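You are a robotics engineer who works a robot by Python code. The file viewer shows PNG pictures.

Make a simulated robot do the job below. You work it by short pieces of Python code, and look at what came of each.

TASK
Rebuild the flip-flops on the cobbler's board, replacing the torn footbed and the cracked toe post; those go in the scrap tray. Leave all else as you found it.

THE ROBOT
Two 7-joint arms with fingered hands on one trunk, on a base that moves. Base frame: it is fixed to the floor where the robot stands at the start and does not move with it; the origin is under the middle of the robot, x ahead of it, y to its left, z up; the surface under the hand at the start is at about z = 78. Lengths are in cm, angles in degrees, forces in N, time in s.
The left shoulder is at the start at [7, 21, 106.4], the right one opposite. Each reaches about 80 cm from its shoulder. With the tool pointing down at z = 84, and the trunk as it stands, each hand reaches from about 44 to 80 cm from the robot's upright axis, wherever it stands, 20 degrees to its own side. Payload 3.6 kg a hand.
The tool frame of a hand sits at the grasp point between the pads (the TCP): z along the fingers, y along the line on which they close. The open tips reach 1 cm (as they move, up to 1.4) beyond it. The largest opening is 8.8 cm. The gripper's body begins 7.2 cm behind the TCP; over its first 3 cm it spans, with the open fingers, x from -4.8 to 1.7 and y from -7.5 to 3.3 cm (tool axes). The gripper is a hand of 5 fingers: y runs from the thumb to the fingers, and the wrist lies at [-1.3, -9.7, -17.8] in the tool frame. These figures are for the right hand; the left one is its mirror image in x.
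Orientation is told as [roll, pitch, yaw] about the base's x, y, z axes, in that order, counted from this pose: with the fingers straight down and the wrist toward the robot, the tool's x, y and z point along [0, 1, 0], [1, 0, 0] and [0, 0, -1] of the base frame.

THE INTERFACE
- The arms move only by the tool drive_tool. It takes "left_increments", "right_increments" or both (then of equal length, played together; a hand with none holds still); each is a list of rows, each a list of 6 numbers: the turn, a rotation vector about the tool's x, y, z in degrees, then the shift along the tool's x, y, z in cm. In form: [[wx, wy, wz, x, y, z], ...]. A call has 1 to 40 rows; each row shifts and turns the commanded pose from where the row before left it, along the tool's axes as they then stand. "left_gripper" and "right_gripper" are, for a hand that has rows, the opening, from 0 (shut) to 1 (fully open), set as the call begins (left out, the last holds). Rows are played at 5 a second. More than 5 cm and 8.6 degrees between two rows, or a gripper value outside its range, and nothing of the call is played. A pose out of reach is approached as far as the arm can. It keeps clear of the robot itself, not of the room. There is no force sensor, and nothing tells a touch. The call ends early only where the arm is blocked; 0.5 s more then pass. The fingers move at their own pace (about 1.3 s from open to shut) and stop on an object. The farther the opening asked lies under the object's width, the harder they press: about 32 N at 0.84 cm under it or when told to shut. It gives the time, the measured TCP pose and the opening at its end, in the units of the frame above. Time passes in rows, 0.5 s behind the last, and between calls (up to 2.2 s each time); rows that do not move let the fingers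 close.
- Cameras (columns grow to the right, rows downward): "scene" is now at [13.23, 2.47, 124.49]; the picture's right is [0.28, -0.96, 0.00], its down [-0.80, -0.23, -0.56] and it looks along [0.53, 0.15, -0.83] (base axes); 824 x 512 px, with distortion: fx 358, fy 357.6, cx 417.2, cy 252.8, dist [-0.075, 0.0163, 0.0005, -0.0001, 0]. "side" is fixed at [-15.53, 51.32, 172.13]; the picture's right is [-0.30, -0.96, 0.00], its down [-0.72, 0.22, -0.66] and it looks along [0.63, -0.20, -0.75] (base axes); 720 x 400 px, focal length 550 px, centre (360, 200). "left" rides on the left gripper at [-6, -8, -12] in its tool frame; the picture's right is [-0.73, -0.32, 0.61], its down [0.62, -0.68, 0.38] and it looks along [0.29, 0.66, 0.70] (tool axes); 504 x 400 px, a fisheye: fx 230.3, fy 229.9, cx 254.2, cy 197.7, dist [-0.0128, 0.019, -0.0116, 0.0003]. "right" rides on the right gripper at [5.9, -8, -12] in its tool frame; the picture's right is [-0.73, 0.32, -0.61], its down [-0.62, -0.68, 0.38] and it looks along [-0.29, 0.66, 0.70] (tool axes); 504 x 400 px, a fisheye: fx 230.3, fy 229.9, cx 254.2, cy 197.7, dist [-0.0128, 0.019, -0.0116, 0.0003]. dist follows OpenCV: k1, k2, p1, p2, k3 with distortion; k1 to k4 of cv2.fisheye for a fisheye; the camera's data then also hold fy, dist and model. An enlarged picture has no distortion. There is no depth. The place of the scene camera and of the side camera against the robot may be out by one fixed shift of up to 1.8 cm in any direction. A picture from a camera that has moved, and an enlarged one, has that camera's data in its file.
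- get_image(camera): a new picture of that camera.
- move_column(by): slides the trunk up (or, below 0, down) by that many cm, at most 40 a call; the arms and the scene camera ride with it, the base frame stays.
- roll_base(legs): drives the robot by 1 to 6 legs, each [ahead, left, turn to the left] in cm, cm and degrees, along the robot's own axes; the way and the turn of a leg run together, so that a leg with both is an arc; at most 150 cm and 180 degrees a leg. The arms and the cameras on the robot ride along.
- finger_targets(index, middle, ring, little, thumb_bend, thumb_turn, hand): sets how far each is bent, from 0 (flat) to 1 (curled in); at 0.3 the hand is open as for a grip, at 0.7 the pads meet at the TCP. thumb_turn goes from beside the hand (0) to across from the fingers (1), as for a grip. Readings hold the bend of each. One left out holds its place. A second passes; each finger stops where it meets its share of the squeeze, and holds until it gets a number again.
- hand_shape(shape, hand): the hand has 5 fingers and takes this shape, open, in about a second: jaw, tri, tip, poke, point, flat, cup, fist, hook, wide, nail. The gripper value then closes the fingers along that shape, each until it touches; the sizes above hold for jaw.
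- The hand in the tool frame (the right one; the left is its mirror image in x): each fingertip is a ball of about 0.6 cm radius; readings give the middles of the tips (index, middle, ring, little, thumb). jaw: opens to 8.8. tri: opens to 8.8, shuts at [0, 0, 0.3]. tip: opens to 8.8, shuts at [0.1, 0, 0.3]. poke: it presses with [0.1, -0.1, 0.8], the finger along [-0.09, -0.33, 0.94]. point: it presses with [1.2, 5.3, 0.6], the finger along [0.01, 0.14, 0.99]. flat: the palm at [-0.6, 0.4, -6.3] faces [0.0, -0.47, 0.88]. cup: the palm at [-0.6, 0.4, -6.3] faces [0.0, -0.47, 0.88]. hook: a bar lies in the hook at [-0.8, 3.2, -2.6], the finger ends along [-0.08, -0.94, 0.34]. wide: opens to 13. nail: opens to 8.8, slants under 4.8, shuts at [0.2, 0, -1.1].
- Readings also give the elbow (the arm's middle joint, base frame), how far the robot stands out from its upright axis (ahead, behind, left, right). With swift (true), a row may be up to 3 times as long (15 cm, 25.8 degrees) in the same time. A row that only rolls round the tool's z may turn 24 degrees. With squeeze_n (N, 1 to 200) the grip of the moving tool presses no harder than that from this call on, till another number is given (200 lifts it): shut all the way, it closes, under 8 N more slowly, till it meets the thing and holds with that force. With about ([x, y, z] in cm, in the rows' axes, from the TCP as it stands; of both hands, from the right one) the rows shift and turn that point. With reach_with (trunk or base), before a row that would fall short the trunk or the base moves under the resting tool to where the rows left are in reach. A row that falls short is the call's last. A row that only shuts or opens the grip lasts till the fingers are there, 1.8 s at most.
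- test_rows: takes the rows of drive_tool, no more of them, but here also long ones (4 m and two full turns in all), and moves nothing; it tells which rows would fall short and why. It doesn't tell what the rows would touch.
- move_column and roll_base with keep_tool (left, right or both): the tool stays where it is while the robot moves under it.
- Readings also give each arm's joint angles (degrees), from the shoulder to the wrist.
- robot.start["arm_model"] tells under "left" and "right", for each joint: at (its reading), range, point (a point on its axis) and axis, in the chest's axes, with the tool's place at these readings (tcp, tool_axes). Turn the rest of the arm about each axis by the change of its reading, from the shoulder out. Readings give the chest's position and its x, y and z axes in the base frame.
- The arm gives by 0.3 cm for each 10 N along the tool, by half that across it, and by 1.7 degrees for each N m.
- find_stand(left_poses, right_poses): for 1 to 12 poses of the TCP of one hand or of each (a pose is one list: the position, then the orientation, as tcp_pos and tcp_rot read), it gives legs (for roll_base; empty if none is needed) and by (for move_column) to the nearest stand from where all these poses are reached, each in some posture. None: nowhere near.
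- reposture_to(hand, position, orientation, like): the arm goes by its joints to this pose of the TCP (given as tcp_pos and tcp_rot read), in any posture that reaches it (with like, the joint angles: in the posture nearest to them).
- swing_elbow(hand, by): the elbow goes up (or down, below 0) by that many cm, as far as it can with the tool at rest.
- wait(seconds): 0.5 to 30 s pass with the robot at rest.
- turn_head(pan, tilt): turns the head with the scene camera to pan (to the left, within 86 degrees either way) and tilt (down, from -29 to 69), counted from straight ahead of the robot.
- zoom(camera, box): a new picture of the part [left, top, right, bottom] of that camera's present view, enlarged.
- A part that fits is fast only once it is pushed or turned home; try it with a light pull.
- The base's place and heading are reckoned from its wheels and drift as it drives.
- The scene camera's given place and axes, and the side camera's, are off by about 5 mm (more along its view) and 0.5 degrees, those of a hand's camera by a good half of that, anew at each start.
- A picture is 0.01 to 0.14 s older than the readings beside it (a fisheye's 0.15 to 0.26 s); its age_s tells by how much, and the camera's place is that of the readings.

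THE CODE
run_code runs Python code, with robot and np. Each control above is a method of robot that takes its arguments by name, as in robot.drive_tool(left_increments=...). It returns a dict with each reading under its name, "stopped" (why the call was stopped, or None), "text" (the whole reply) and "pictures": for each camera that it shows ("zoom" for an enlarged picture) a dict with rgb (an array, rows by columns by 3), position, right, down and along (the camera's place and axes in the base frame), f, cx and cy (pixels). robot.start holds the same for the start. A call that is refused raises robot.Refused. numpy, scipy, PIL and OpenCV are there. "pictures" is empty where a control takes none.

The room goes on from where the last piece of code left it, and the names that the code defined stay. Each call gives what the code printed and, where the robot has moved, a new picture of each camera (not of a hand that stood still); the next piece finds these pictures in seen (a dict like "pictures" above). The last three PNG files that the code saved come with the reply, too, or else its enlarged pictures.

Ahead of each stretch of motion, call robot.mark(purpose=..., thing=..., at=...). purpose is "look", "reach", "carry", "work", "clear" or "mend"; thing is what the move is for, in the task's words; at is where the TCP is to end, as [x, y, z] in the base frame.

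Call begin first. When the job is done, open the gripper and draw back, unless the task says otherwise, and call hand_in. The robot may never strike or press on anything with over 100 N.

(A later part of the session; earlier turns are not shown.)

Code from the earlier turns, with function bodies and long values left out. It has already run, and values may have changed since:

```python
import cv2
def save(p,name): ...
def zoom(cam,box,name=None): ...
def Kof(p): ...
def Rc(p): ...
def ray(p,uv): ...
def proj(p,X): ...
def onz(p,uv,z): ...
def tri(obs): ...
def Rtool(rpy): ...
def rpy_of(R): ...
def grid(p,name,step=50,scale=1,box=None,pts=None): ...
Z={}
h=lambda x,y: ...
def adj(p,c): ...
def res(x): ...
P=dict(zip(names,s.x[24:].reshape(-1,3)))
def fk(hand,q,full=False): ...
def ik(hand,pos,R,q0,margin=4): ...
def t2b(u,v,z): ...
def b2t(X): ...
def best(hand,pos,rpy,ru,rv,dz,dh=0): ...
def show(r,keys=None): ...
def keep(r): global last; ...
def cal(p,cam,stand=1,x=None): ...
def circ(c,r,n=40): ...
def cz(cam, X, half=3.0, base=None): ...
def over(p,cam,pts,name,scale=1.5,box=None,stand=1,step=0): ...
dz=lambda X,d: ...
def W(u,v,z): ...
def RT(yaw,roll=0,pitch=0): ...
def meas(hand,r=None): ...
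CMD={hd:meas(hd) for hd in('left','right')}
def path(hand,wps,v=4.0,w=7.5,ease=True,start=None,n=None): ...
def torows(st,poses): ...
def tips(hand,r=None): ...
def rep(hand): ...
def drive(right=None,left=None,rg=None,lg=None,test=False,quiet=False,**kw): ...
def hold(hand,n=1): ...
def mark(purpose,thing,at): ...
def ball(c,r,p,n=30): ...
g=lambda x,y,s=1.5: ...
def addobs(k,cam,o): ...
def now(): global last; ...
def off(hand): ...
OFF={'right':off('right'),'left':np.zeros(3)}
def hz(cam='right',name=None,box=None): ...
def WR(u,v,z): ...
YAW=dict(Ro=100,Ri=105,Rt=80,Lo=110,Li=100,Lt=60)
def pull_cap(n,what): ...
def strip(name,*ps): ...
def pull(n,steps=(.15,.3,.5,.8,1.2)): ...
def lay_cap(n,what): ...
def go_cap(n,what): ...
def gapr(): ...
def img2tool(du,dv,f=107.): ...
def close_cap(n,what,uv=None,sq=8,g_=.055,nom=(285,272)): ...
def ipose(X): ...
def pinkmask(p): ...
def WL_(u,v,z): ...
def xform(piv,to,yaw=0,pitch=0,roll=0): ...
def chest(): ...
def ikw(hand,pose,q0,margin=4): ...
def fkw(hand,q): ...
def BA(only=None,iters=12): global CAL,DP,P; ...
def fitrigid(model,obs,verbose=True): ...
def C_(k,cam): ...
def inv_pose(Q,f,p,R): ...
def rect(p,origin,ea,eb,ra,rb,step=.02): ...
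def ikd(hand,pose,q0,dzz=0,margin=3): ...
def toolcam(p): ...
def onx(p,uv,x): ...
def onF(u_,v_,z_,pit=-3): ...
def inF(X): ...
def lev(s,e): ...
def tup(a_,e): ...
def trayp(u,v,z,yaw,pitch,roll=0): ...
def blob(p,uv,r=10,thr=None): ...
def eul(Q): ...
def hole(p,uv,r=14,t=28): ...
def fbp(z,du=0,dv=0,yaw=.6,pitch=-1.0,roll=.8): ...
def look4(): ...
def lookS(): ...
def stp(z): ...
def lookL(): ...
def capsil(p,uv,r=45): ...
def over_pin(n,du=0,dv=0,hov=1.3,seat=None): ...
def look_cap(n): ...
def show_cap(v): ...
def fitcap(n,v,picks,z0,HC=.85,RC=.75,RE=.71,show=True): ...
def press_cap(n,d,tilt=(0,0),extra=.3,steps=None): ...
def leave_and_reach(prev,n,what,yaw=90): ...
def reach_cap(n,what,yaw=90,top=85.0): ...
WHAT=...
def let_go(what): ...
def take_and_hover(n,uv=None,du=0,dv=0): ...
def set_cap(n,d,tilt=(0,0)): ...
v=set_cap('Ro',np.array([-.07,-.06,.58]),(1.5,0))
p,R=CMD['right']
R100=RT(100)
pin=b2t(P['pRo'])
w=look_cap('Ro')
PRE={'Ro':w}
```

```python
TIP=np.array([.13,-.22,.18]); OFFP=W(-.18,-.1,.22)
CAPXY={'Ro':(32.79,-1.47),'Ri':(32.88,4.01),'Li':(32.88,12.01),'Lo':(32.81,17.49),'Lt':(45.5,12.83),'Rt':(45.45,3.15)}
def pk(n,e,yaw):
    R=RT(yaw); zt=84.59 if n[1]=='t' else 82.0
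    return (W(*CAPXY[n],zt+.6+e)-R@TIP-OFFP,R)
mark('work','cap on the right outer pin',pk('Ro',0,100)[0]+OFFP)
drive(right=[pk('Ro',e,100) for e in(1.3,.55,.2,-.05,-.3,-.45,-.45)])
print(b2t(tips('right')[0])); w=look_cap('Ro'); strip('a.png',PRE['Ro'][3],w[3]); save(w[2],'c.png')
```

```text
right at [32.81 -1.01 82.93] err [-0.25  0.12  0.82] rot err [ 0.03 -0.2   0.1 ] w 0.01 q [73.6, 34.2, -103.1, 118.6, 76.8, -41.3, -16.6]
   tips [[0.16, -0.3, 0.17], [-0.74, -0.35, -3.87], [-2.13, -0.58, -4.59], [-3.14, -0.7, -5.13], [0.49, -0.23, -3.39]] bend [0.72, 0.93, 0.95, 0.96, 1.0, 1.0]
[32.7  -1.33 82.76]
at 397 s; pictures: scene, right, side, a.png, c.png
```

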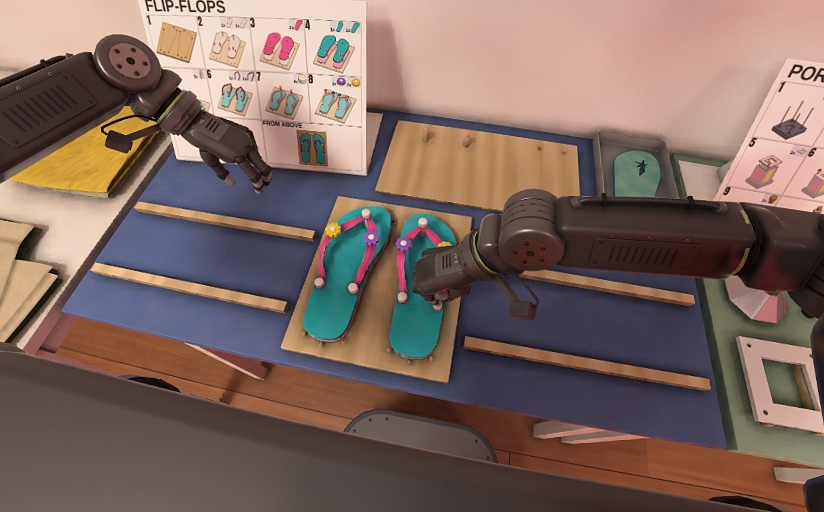

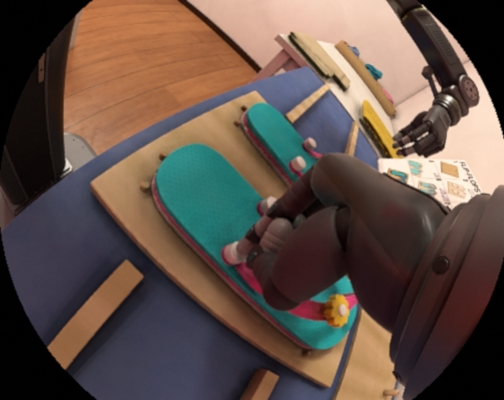

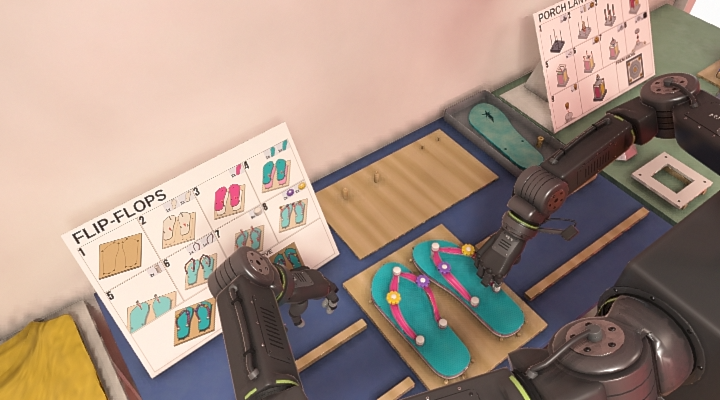

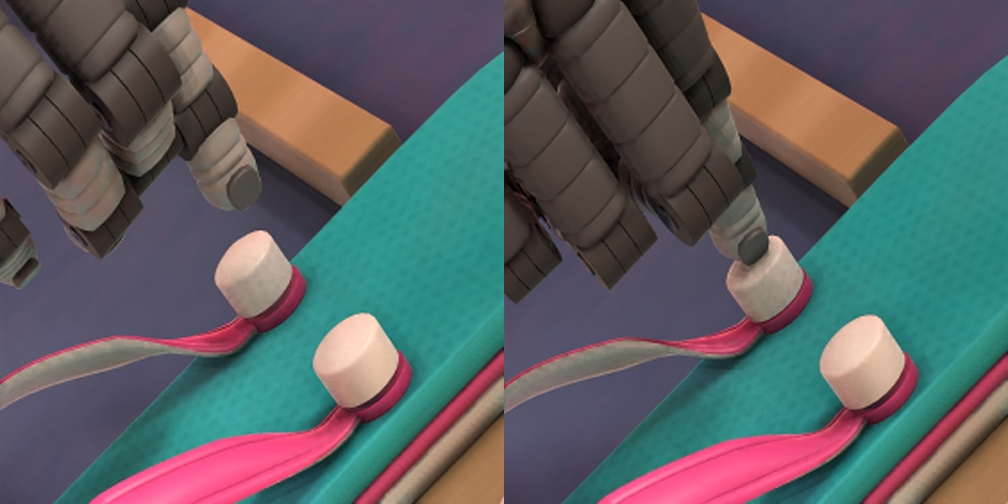

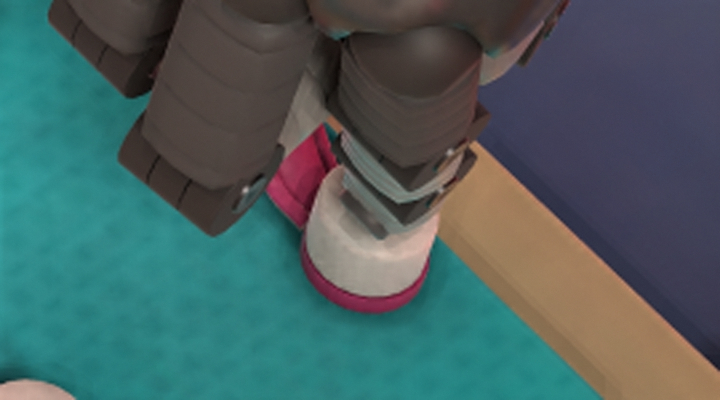

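```python
def rewarp(old,new):
    H_,W_=new['rgb'].shape[:2]; xx,yy=np.meshgrid(np.arange(W_),np.arange(H_)); d=ray(new,np.c_[xx.ravel(),yy.ravel()])
    uv=proj(old,np.array(old['position'])+d*100).reshape(H_,W_,2).astype(np.float32)
    return cv2.remap(old['rgb'],uv[...,0],uv[...,1],cv2.INTER_CUBIC)
for k in('dA','dB','d2A'): print(k,Z[k]['f'],Z[k]['position'],proj(Z[k],P['Ro']),Z[k]['rgb'].shape)
print(w[2]['f'],w[2]['position'])
strip('a.png',rewarp(Z['dA'],w[2])[:,150:570],rewarp(Z['d2A'],w[2])[:,150:570],PRE['Ro'][2]['rgb'][:,150:570],w[2]['rgb'][:,150:570])
```

```text
dA 1418.1 [-15.53  51.32 172.13] [[521.09 159.43]] (400, 720, 3)
dB 1831.7 [-15.53  51.32 172.13] [[634.71 589.25]] (400, 720, 3)
d2A 1256.0 [-15.53  51.32 172.13] [[468.36 141.24]] (400, 720, 3)
8791.9 [-15.53  51.32 172.13]
at 397 s; pictures: a.png
```

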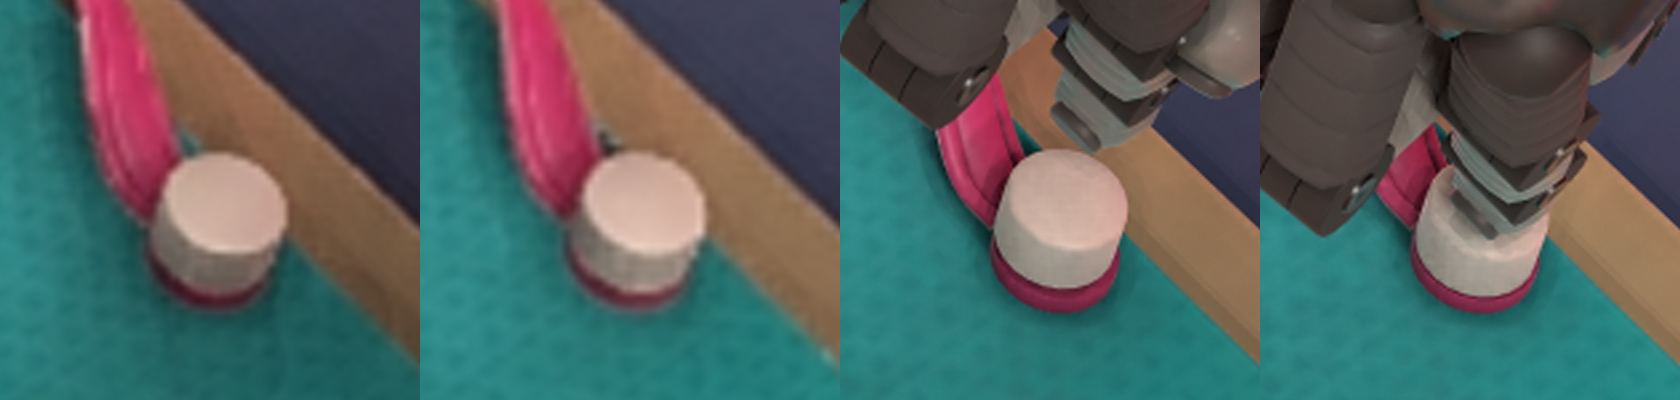

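```python
NM={'Ro':'cap on the right outer pin','Ri':'cap on the right inner pin','Li':'cap on the left inner pin','Lo':'cap on the left outer pin','Lt':'cap on the left toe pin','Rt':'cap on the right toe pin'}
POST={'Ro':w}; prev=('Ro',100)
def press(n,yaw,via=None):
    global prev
    mark('work',NM[n],pk(n,0,yaw)[0]+OFFP)
    a0=pk(prev[0],.7,prev[1]); a1=pk(prev[0],1.6,prev[1]); b1=pk(n,1.5,yaw)
    mids=via or [((a1[0]+b1[0])/2+[0,0,.6],None)]
    pp=[a0]+path('right',[a1]+mids+[b1],start=a0,v=2.8,ease=False)+[pk(n,e,yaw) for e in(.6,.2,-.05,-.3,-.45,-.45)]
    drive(right=pp); prev=(n,yaw); POST[n]=look_cap(n); print(b2t(tips('right')[0]))
for n_ in('Ri','Li','Lo'): press(n_,100)
strip('a.png',*[POST[k][3] for k in('Ri','Li','Lo')]); strip('b.png',*[POST[k][2]['rgb'][:,150:570] for k in('Ri','Li','Lo')])
```

```text
right at [32.82  4.38 82.88] err [-0.33  0.03  0.77] rot err [ 0.13 -0.18  0.1 ] w 0.01 q [73.3, 23.9, -102.3, 112.9, 73.9, -42.1, -10.0]
   tips [[0.17, -0.17, 0.19], [-0.74, -0.35, -3.87], [-2.13, -0.58, -4.59], [-3.14, -0.7, -5.13], [0.49, -0.23, -3.39]] bend [0.72, 0.93, 0.95, 0.96, 1.0, 1.0]
[32.68  4.18 82.69]
right at [32.91 12.33 83.02] err [-0.24 -0.02  0.91] rot err [ 0.31 -0.05 -0.1 ] w 0.01 q [71.5, 9.4, -100.0, 101.2, 73.2, -44.1, -6.6]
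   tips [[0.25, -0.12, 0.21], [-0.74, -0.35, -3.87], [-2.13, -0.58, -4.59], [-3.14, -0.7, -5.13], [0.45, -0.3, -3.52]] bend [0.71, 0.93, 0.95, 0.96, 1.0, 1.0]
[32.68 12.17 82.81]
right at [32.84 17.85 82.86] err [-0.24  0.02  0.75] rot err [ 0.33 -0.14 -0.  ] w 0.01 q [70.7, -0.8, -99.4, 90.9, 74.3, -44.5, -7.0]
   tips [[0.25, -0.12, 0.21], [-0.74, -0.35, -3.87], [-2.13, -0.58, -4.59], [-3.14, -0.7, -5.13], [0.45, -0.3, -3.52]] bend [0.71, 0.93, 0.95, 0.96, 1.0, 1.0]
[32.62 17.69 82.65]
at 404 s; pictures: scene, right, side, a.png, b.png
```

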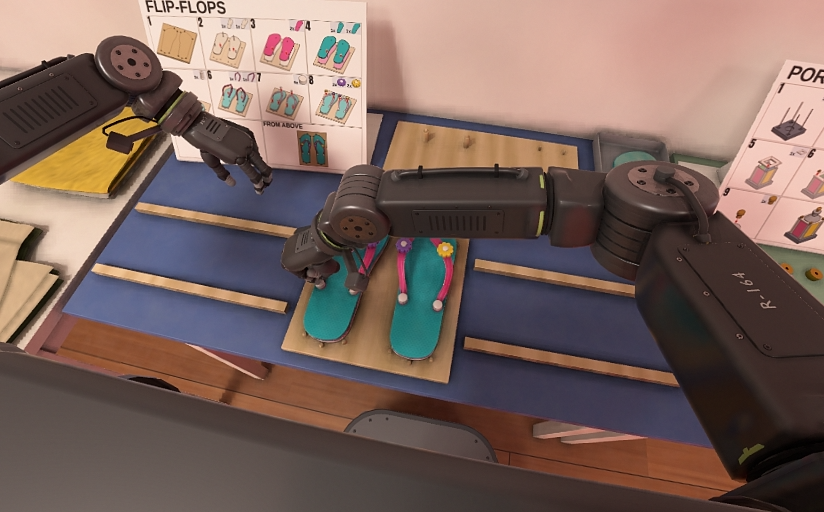

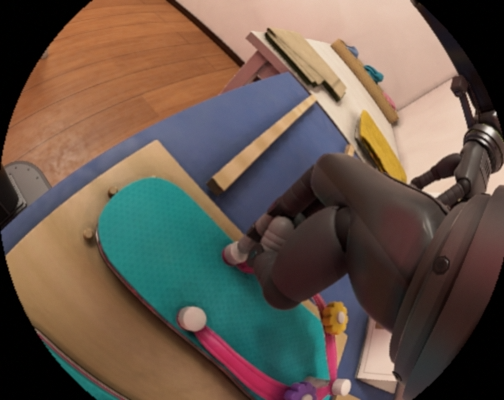

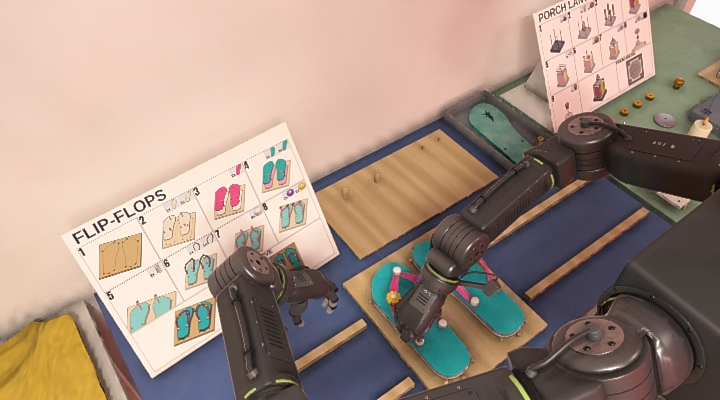

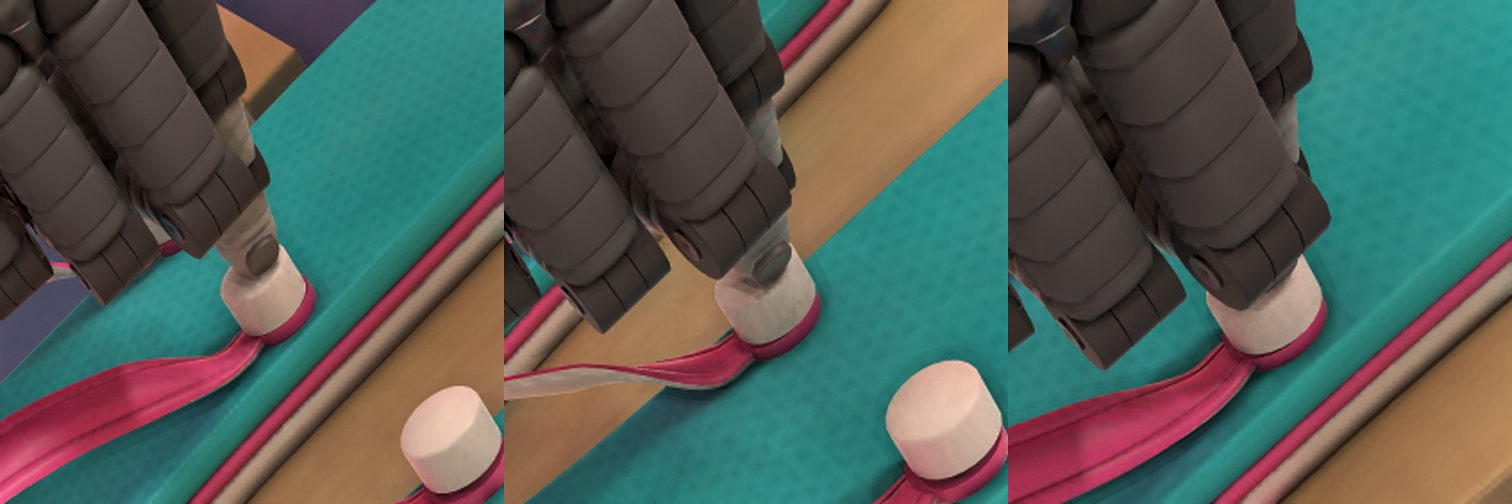

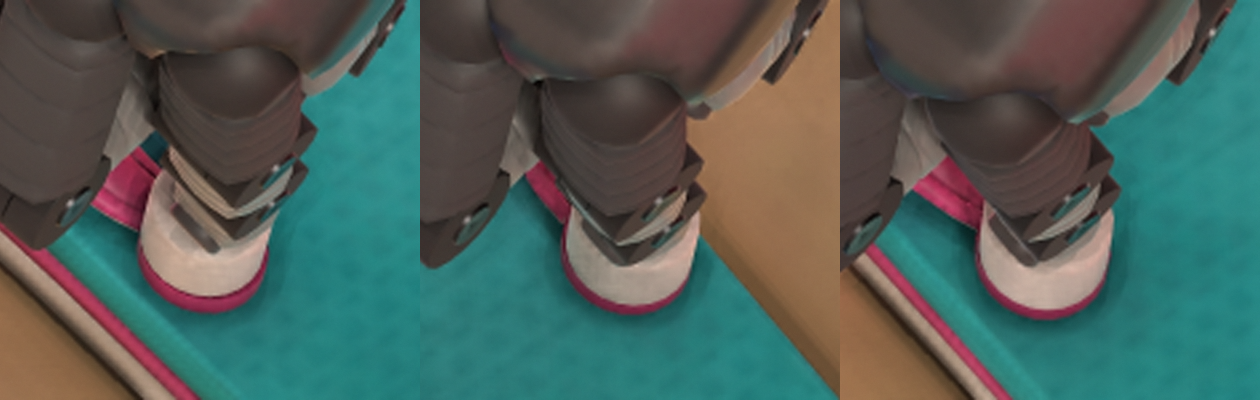

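```python
import inspect
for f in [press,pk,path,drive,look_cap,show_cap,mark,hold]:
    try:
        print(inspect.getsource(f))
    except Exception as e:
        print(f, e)
print(prev, CAPXY, OFFP, YAW)
print(CMD['right'])
```

```text
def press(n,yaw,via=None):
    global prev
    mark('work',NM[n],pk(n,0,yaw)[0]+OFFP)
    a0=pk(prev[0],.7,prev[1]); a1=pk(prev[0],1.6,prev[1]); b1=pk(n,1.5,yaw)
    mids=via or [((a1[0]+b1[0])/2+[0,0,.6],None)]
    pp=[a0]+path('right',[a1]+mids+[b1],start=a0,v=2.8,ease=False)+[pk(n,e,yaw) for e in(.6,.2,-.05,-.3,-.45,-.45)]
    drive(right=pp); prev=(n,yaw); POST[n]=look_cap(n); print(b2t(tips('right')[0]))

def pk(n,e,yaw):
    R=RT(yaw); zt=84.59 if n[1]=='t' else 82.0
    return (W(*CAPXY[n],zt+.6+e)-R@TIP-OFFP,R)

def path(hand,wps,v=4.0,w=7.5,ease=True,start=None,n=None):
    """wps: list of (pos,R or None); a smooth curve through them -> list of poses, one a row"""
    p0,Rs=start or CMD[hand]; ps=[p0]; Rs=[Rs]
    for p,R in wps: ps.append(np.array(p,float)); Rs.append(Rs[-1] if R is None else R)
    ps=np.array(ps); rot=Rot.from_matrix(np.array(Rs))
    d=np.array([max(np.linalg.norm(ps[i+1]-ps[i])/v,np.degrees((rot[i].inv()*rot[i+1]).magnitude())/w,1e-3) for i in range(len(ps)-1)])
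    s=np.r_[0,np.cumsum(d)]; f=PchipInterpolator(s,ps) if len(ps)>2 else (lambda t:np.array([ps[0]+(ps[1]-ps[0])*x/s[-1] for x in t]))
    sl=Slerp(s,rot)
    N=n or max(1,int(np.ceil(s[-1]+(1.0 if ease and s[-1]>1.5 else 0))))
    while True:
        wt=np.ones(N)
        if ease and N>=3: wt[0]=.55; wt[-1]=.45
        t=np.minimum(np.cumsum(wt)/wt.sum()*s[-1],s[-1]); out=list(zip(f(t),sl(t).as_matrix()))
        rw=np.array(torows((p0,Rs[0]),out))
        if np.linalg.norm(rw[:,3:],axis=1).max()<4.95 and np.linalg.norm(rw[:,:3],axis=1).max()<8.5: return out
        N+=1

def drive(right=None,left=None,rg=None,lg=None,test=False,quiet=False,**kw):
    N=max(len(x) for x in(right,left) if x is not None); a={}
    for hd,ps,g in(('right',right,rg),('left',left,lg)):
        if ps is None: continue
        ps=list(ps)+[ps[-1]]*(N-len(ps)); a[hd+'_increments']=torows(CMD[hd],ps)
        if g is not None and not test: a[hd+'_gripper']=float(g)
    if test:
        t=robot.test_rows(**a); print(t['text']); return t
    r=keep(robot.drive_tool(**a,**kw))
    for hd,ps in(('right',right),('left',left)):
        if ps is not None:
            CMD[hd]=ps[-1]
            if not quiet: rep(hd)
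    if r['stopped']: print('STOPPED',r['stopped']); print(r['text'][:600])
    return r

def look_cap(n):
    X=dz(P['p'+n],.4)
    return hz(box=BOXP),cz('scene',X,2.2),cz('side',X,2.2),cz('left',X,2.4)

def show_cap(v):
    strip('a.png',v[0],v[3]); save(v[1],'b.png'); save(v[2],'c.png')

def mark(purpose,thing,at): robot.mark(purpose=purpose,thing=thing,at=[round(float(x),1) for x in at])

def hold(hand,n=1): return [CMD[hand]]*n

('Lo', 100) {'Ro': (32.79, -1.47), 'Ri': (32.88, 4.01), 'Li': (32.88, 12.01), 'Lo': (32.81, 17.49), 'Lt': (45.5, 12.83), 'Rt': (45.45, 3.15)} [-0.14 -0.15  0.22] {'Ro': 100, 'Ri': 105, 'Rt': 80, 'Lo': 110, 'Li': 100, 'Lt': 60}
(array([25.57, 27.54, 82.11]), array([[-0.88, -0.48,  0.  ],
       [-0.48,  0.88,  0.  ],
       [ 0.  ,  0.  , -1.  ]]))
at 404 s; pictures: none, as the robot has not moved
```

```python
s=robot.get_image(camera='scene')['pictures']['scene']
from PIL import Image
Image.fromarray(s['rgb']).save('a.png')
v=look_cap('Lt')
strip('b.png',v[1],v[2]); save(v[3],'c.png')
print(TIP, P['pLt'],b2t(P['pLt']), b2t(P['pRt']))
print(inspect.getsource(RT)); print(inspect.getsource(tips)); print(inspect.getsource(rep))
print([b2t(t).round(2) for t in tips('right')])
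print(b2t(CMD['left'][0]))
```

```text
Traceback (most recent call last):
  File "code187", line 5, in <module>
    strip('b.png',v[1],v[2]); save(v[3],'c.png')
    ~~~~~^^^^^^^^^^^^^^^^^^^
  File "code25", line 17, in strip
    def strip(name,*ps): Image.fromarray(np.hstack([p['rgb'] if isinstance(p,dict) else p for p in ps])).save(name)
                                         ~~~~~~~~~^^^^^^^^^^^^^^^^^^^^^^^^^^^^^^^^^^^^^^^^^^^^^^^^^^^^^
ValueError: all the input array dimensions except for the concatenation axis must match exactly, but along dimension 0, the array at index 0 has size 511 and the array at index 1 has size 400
at 404 s; pictures: a.png
```

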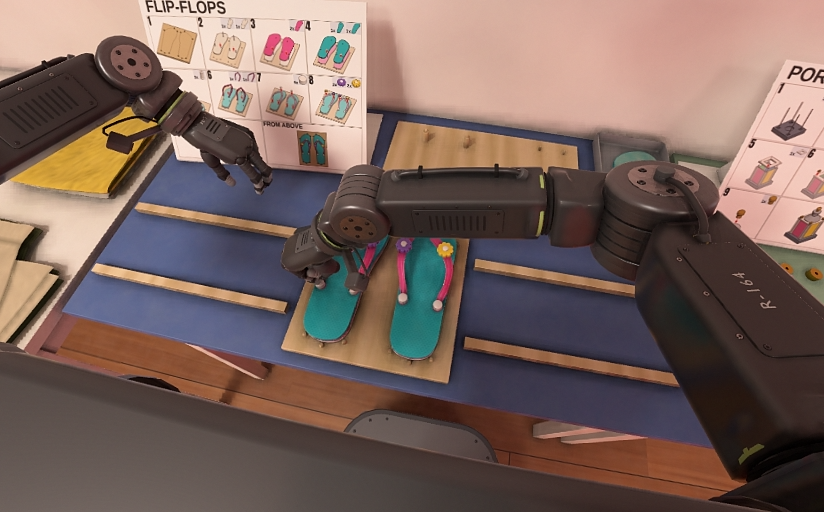

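```python
save(v[2],'b.png'); save(v[3],'c.png')
print(TIP, P['pLt'],b2t(P['pLt']), b2t(P['pRt']))
print([b2t(t).round(2) for t in tips('right')])
print(b2t(CMD['left'][0]))
```

```text
[ 0.13 -0.22  0.18] [38.94 26.83 84.39] [45.51 12.85 84.39] [45.47  3.17 84.37]
[array([32.62, 17.69, 82.65]), array([33.62, 17.61, 86.73]), array([35.03, 17.62, 87.45]), array([36.04, 17.67, 88.  ]), array([32.44, 17.45, 86.38])]
[44. 32. 90.]
at 404 s; pictures: b.png, c.png
```

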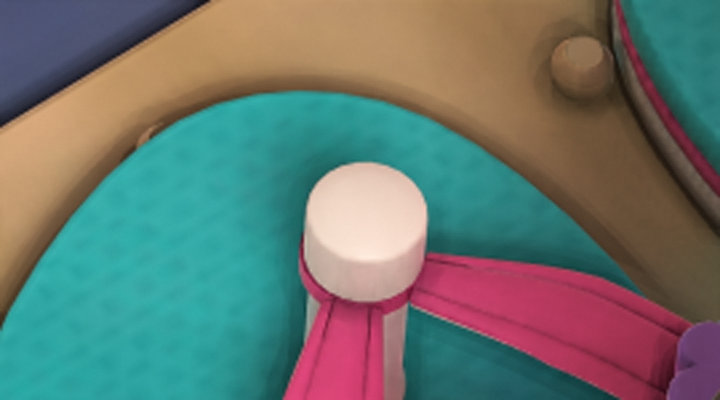

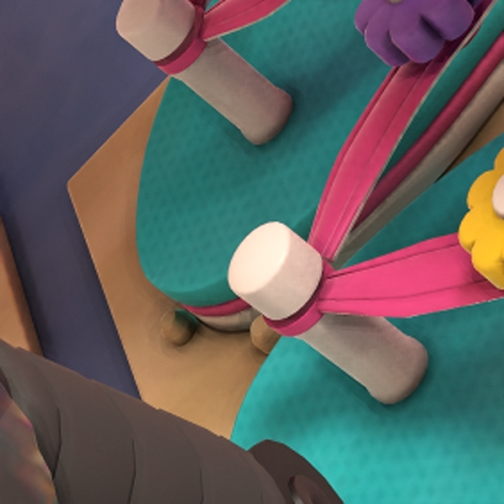

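```python
via=[(W(35.6,16.9,86.9),None),(W(41,14.7,88.0),RT(90))]
a0=pk(prev[0],.7,prev[1]); a1=pk(prev[0],1.6,prev[1]); b1=pk('Lt',1.5,85)
pp=[a0]+path('right',[a1]+via+[b1],start=a0,v=2.8,ease=False)+[pk('Lt',e,85) for e in(.6,.2,-.05,-.3,-.45,-.45)]
for p,R in pp: print(b2t(p).round(2))
t=drive(right=pp,test=True)
PRE_Lt=v
```

```text
[33.08 17.83 83.26]
[33.85 17.55 85.67]
[36.05 16.73 87.07]
[38.42 15.72 87.73]
[40.95 14.72 88.  ]
[43.39 13.9  87.64]
[45.83 13.14 86.65]
[45.83 13.14 85.75]
[45.83 13.14 85.35]
[45.83 13.14 85.1 ]
[45.83 13.14 84.85]
[45.83 13.14 84.7 ]
[45.83 13.14 84.7 ]
every row is in reach
right fingertips at the last pose, as now bent (base frame): [[38.8, 26.9, 84.7], [39.8, 26.9, 88.8], [41.2, 26.9, 89.5], [42.2, 27.1, 90.0], [38.6, 26.6, 88.4]]
at 404 s; pictures: scene, side
```

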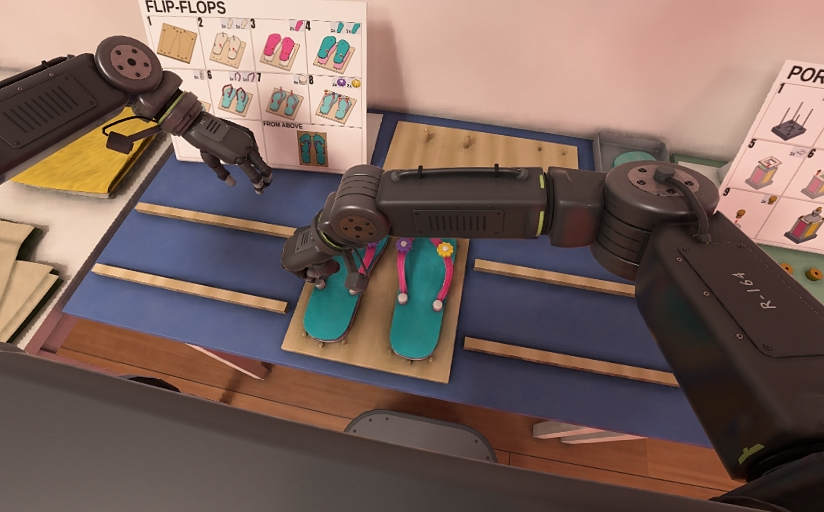

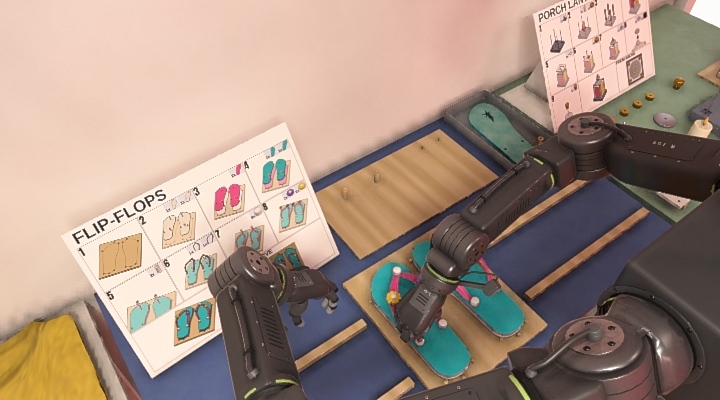

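```python
press('Lt',85,via=via)
show_cap(POST['Lt'])
```

```text
right at [45.76 13.06 85.64] err [-0.07 -0.08  0.94] rot err [ 0.37 -0.33 -0.  ] w 0.01 q [73.8, 6.1, -93.0, 80.4, 82.1, -45.9, -12.5]
   tips [[0.25, -0.12, 0.21], [-0.74, -0.35, -3.87], [-2.13, -0.58, -4.59], [-3.14, -0.7, -5.13], [0.45, -0.3, -3.52]] bend [0.71, 0.93, 0.95, 0.96, 1.0, 1.0]
[45.5  12.96 85.43]
at 407 s; pictures: scene, right, side, a.png, b.png, c.png
```

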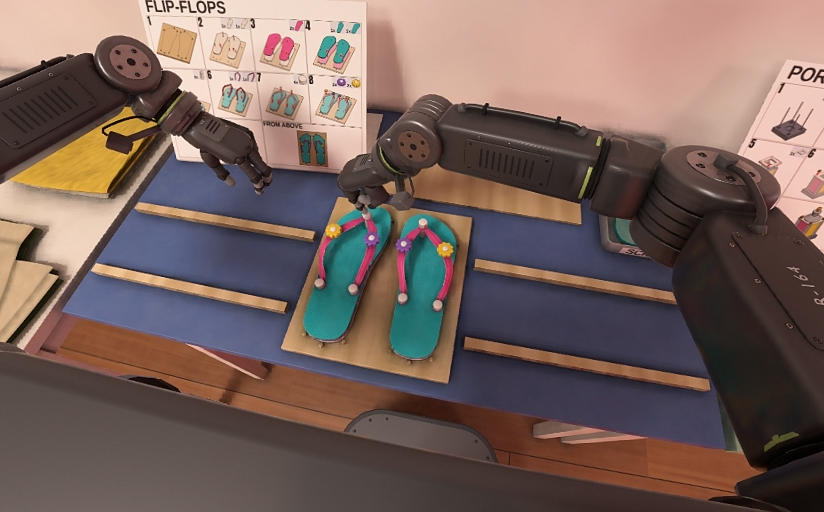

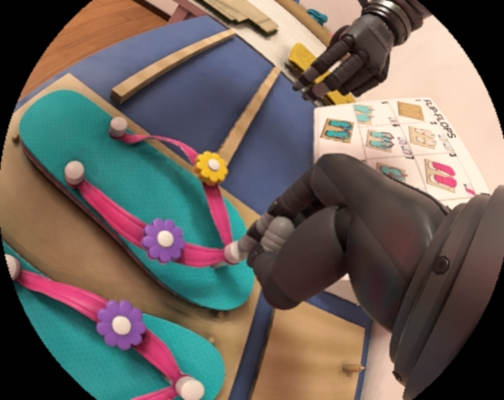

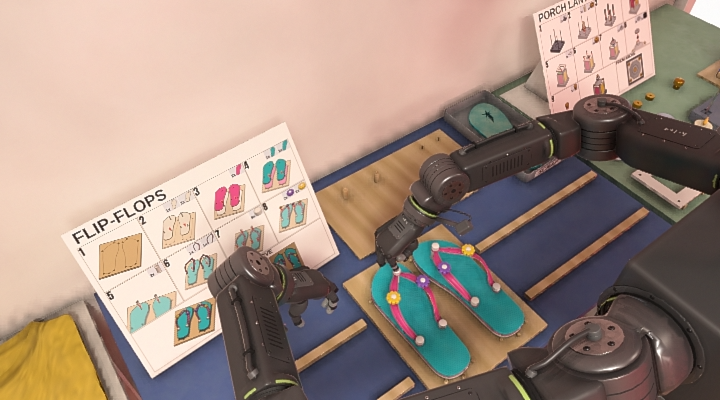

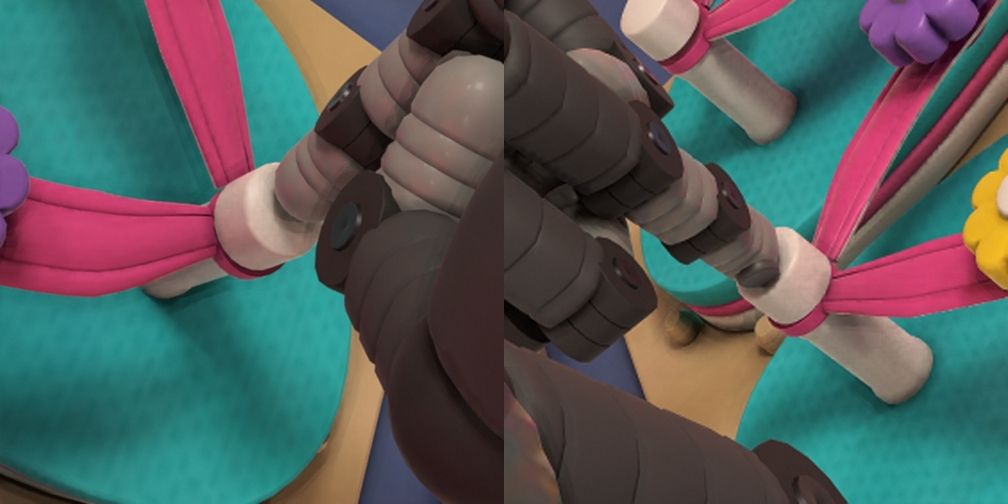

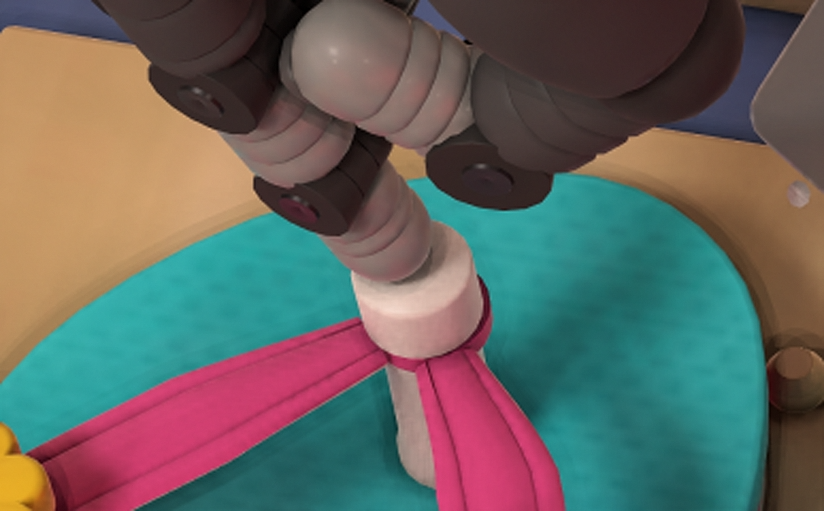

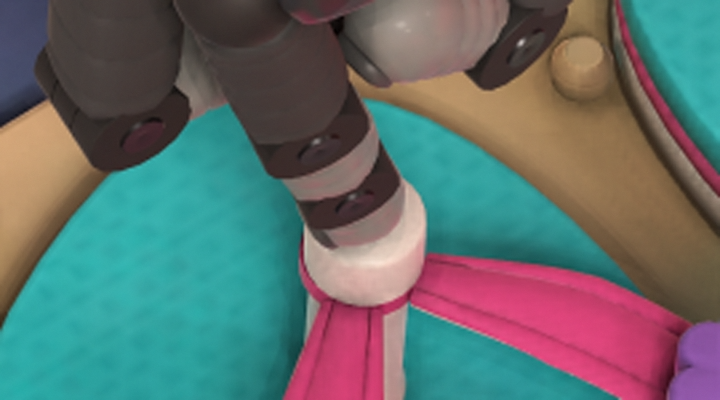

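```python
print(list(Z.keys()))
from PIL import Image
def crop(p,b,k=4): return np.array(Image.fromarray(p['rgb']).crop(b).resize(((b[2]-b[0])*k,(b[3]-b[1])*k),Image.BICUBIC))
strip('a.png',crop(PRE_Lt[3],(210,200,370,360)),crop(POST['Lt'][3],(210,200,370,360)))
o=rewarp(Z['dA'],POST['Lt'][2]); o2=rewarp(Z['d2A'],POST['Lt'][2])
def asrgb(x): return x if isinstance(x,dict) else {'rgb':x}
strip('b.png',*[crop(asrgb(x),(280,140,460,340),2) for x in (o,o2,PRE_Lt[2],POST['Lt'][2])])
```

```text
['sA', 'sB', 'sC', 'sD', 'dA', 'dB', 'lA', 'lB', 'lC', 'rA', 'S', 'l1', 'l2', 's1', 's2A', 's2B', 's2C', 's2D', 's2E', 'l2A', 'l2D', 'r2A', 'r2C', 'd2A', 'r3A', 's3A', 'r3B', 'r4A', 's4', 's5', 'r5A', 's5A', 'rRi', 'sRo', 'rRiB', 'rRt', 'sLost', 'rLost', 'r6A', 'r6B', 'r6C', 'r6D', 'rLt', 'r7B', 'r7C', 'r7D', 'rLi', 'r8B', 'r8C', 'rLo', 'r9B', 'r9C', 'r9D', 'sL2', 'r10', 'r10B', 'r10C', 'r11', 's11', 'r12', 's12', 'l13', 'l13B', 'l13C', 's13', 's13B', 'l13D', 'rkRo', 'rkRt', 'rkLt', 'rkLi', 'rkLo', 'l14', 'r14', 'l15', 'l16', 'r16', 'l17', 'l18', 'l19', 'r19', 'l20', 'l21', 's21', 'l22', 's22', 'l23', 'r23', 'l24', 'r24', 's24', 'l25', 'r25', 'd25', 'r25B', 'r25C', 's25', 's25D', 'l26', 'r26', 's26', 's26B', 'l26D', 'l26S', 's27', 's27T', 'r28', 's28', 'r29', 'r30', 's30', 'd30', 'l30', 'l30B', 'r31', 'd31', 'now_scene', 'now_side', 'now_right', 'trayS', 'trayC', 'l_nf', 'C_nf', 'S_nf', 'l_nfz', 'pinC', 'pinS', 'pinR', 'rC', 'rS', 'rR', 'capC', 'capS', 'capR', 'p6C', 'p6S', 'p6L']
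at 407 s; pictures: a.png, b.png
```

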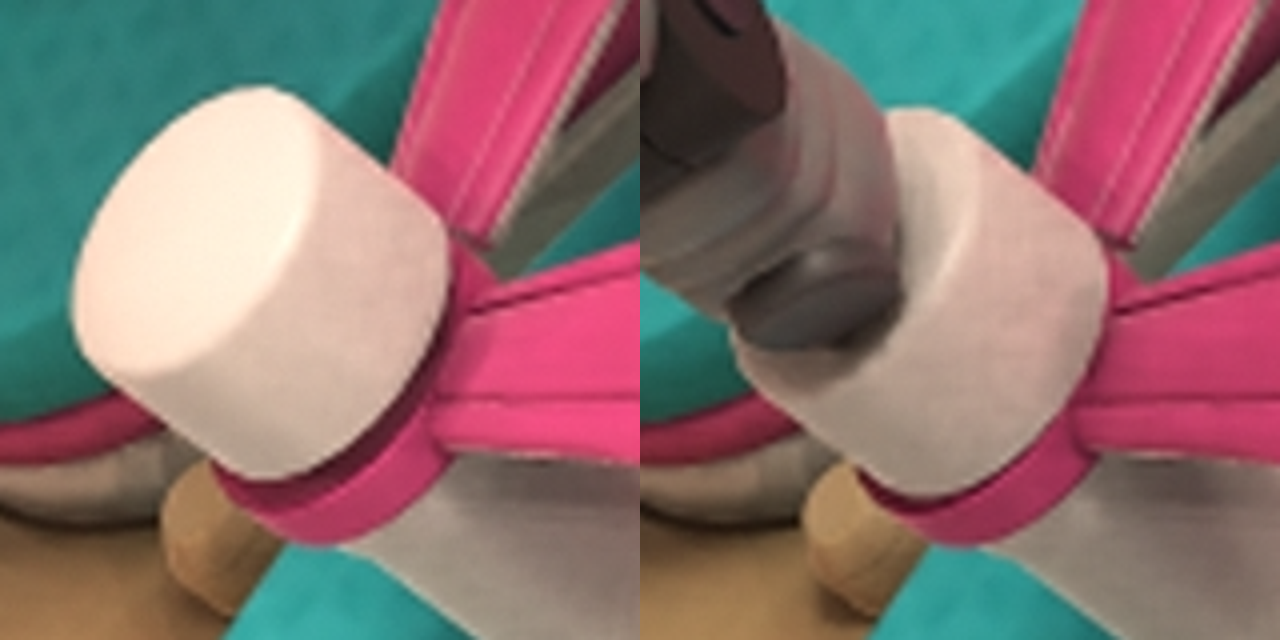

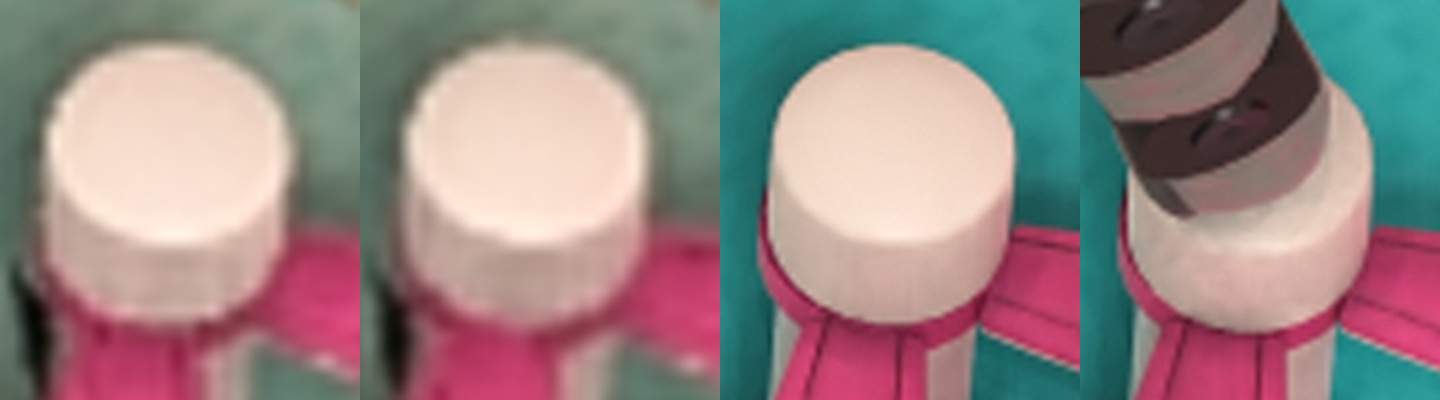

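```python
PRE_Rt=look_cap('Rt')
press('Rt',80)
show_cap(POST['Rt'])
```

```text
right at [45.63  3.36 85.77] err [-0.17 -0.09  1.07] rot err [ 0.3  -0.05  0.2 ] w 0.01 q [75.0, 23.7, -94.6, 96.5, 79.6, -44.0, -7.7]
   tips [[0.25, -0.12, 0.21], [-0.74, -0.35, -3.87], [-2.13, -0.58, -4.59], [-3.14, -0.7, -5.13], [0.45, -0.3, -3.52]] bend [0.71, 0.93, 0.95, 0.96, 1.0, 1.0]
[45.36  3.28 85.56]
at 410 s; pictures: scene, right, side, a.png, b.png, c.png
```

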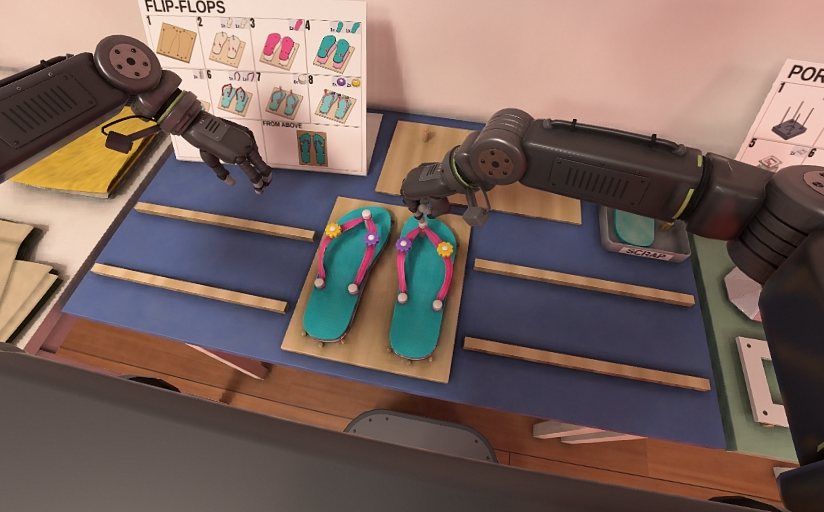

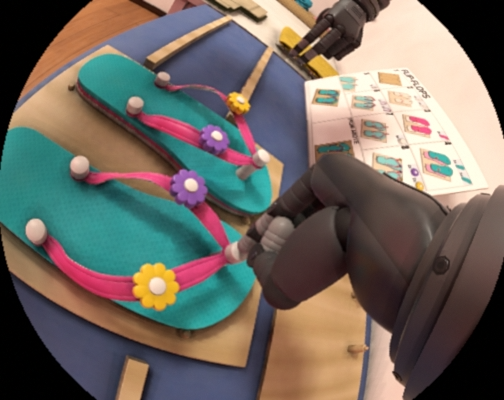

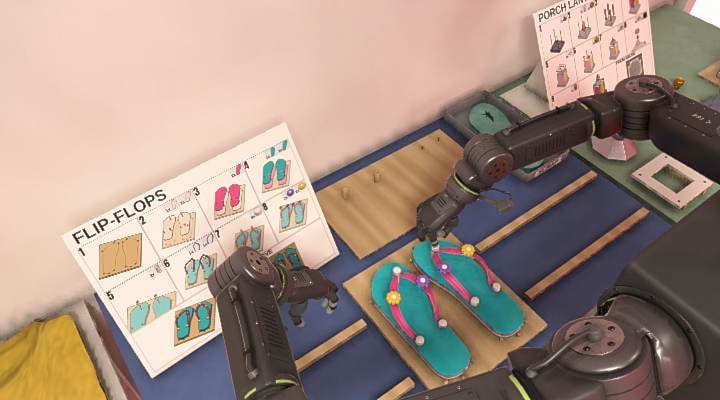

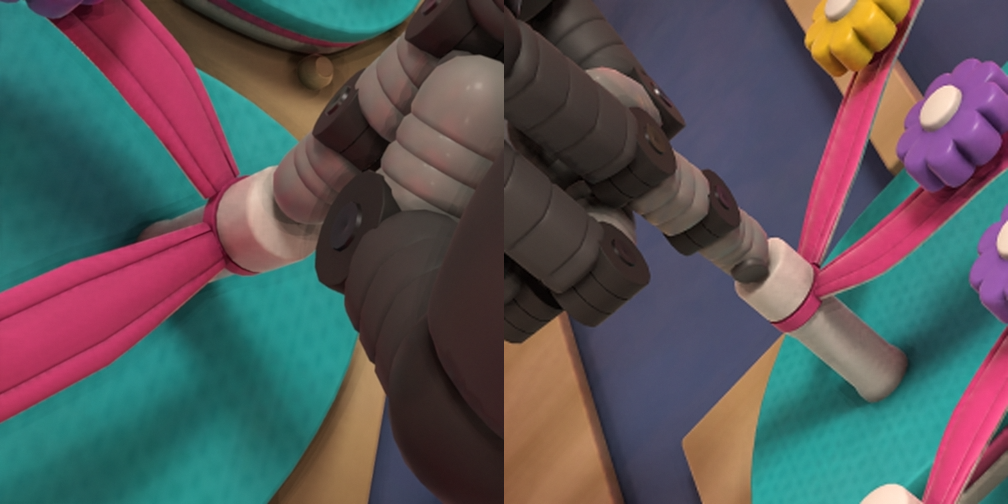

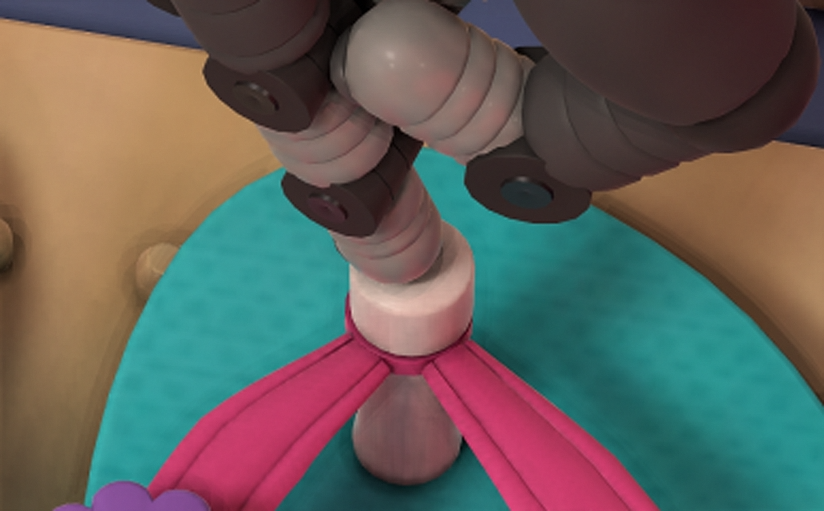

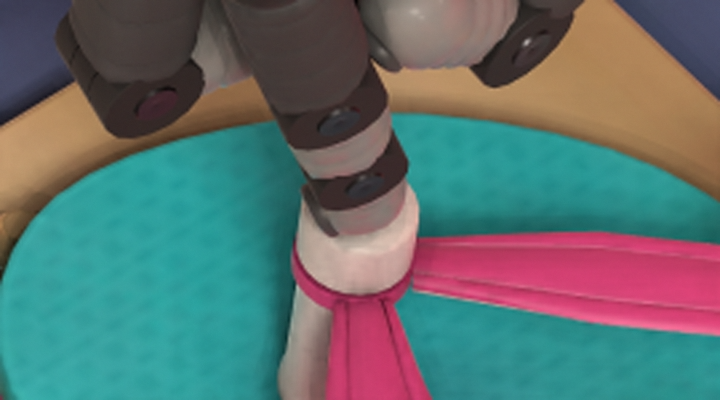

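```python
strip('a.png',crop(PRE_Rt[3],(210,210,350,350)),crop(POST['Rt'][3],(210,210,350,350)))
o=rewarp(Z['dA'],POST['Rt'][2]); o2=rewarp(Z['d2A'],POST['Rt'][2])
strip('b.png',*[crop(asrgb(x),(270,140,450,340),2) for x in (o,o2,PRE_Rt[2],POST['Rt'][2])])
Lt2=look_cap('Lt')
o=rewarp(Z['dA'],Lt2[2])
strip('c.png',*[crop(asrgb(x),(280,140,460,340),2) for x in (o,PRE_Lt[2],POST['Lt'][2],Lt2[2])])
```

```text
at 410 s; pictures: a.png, b.png, c.png
```

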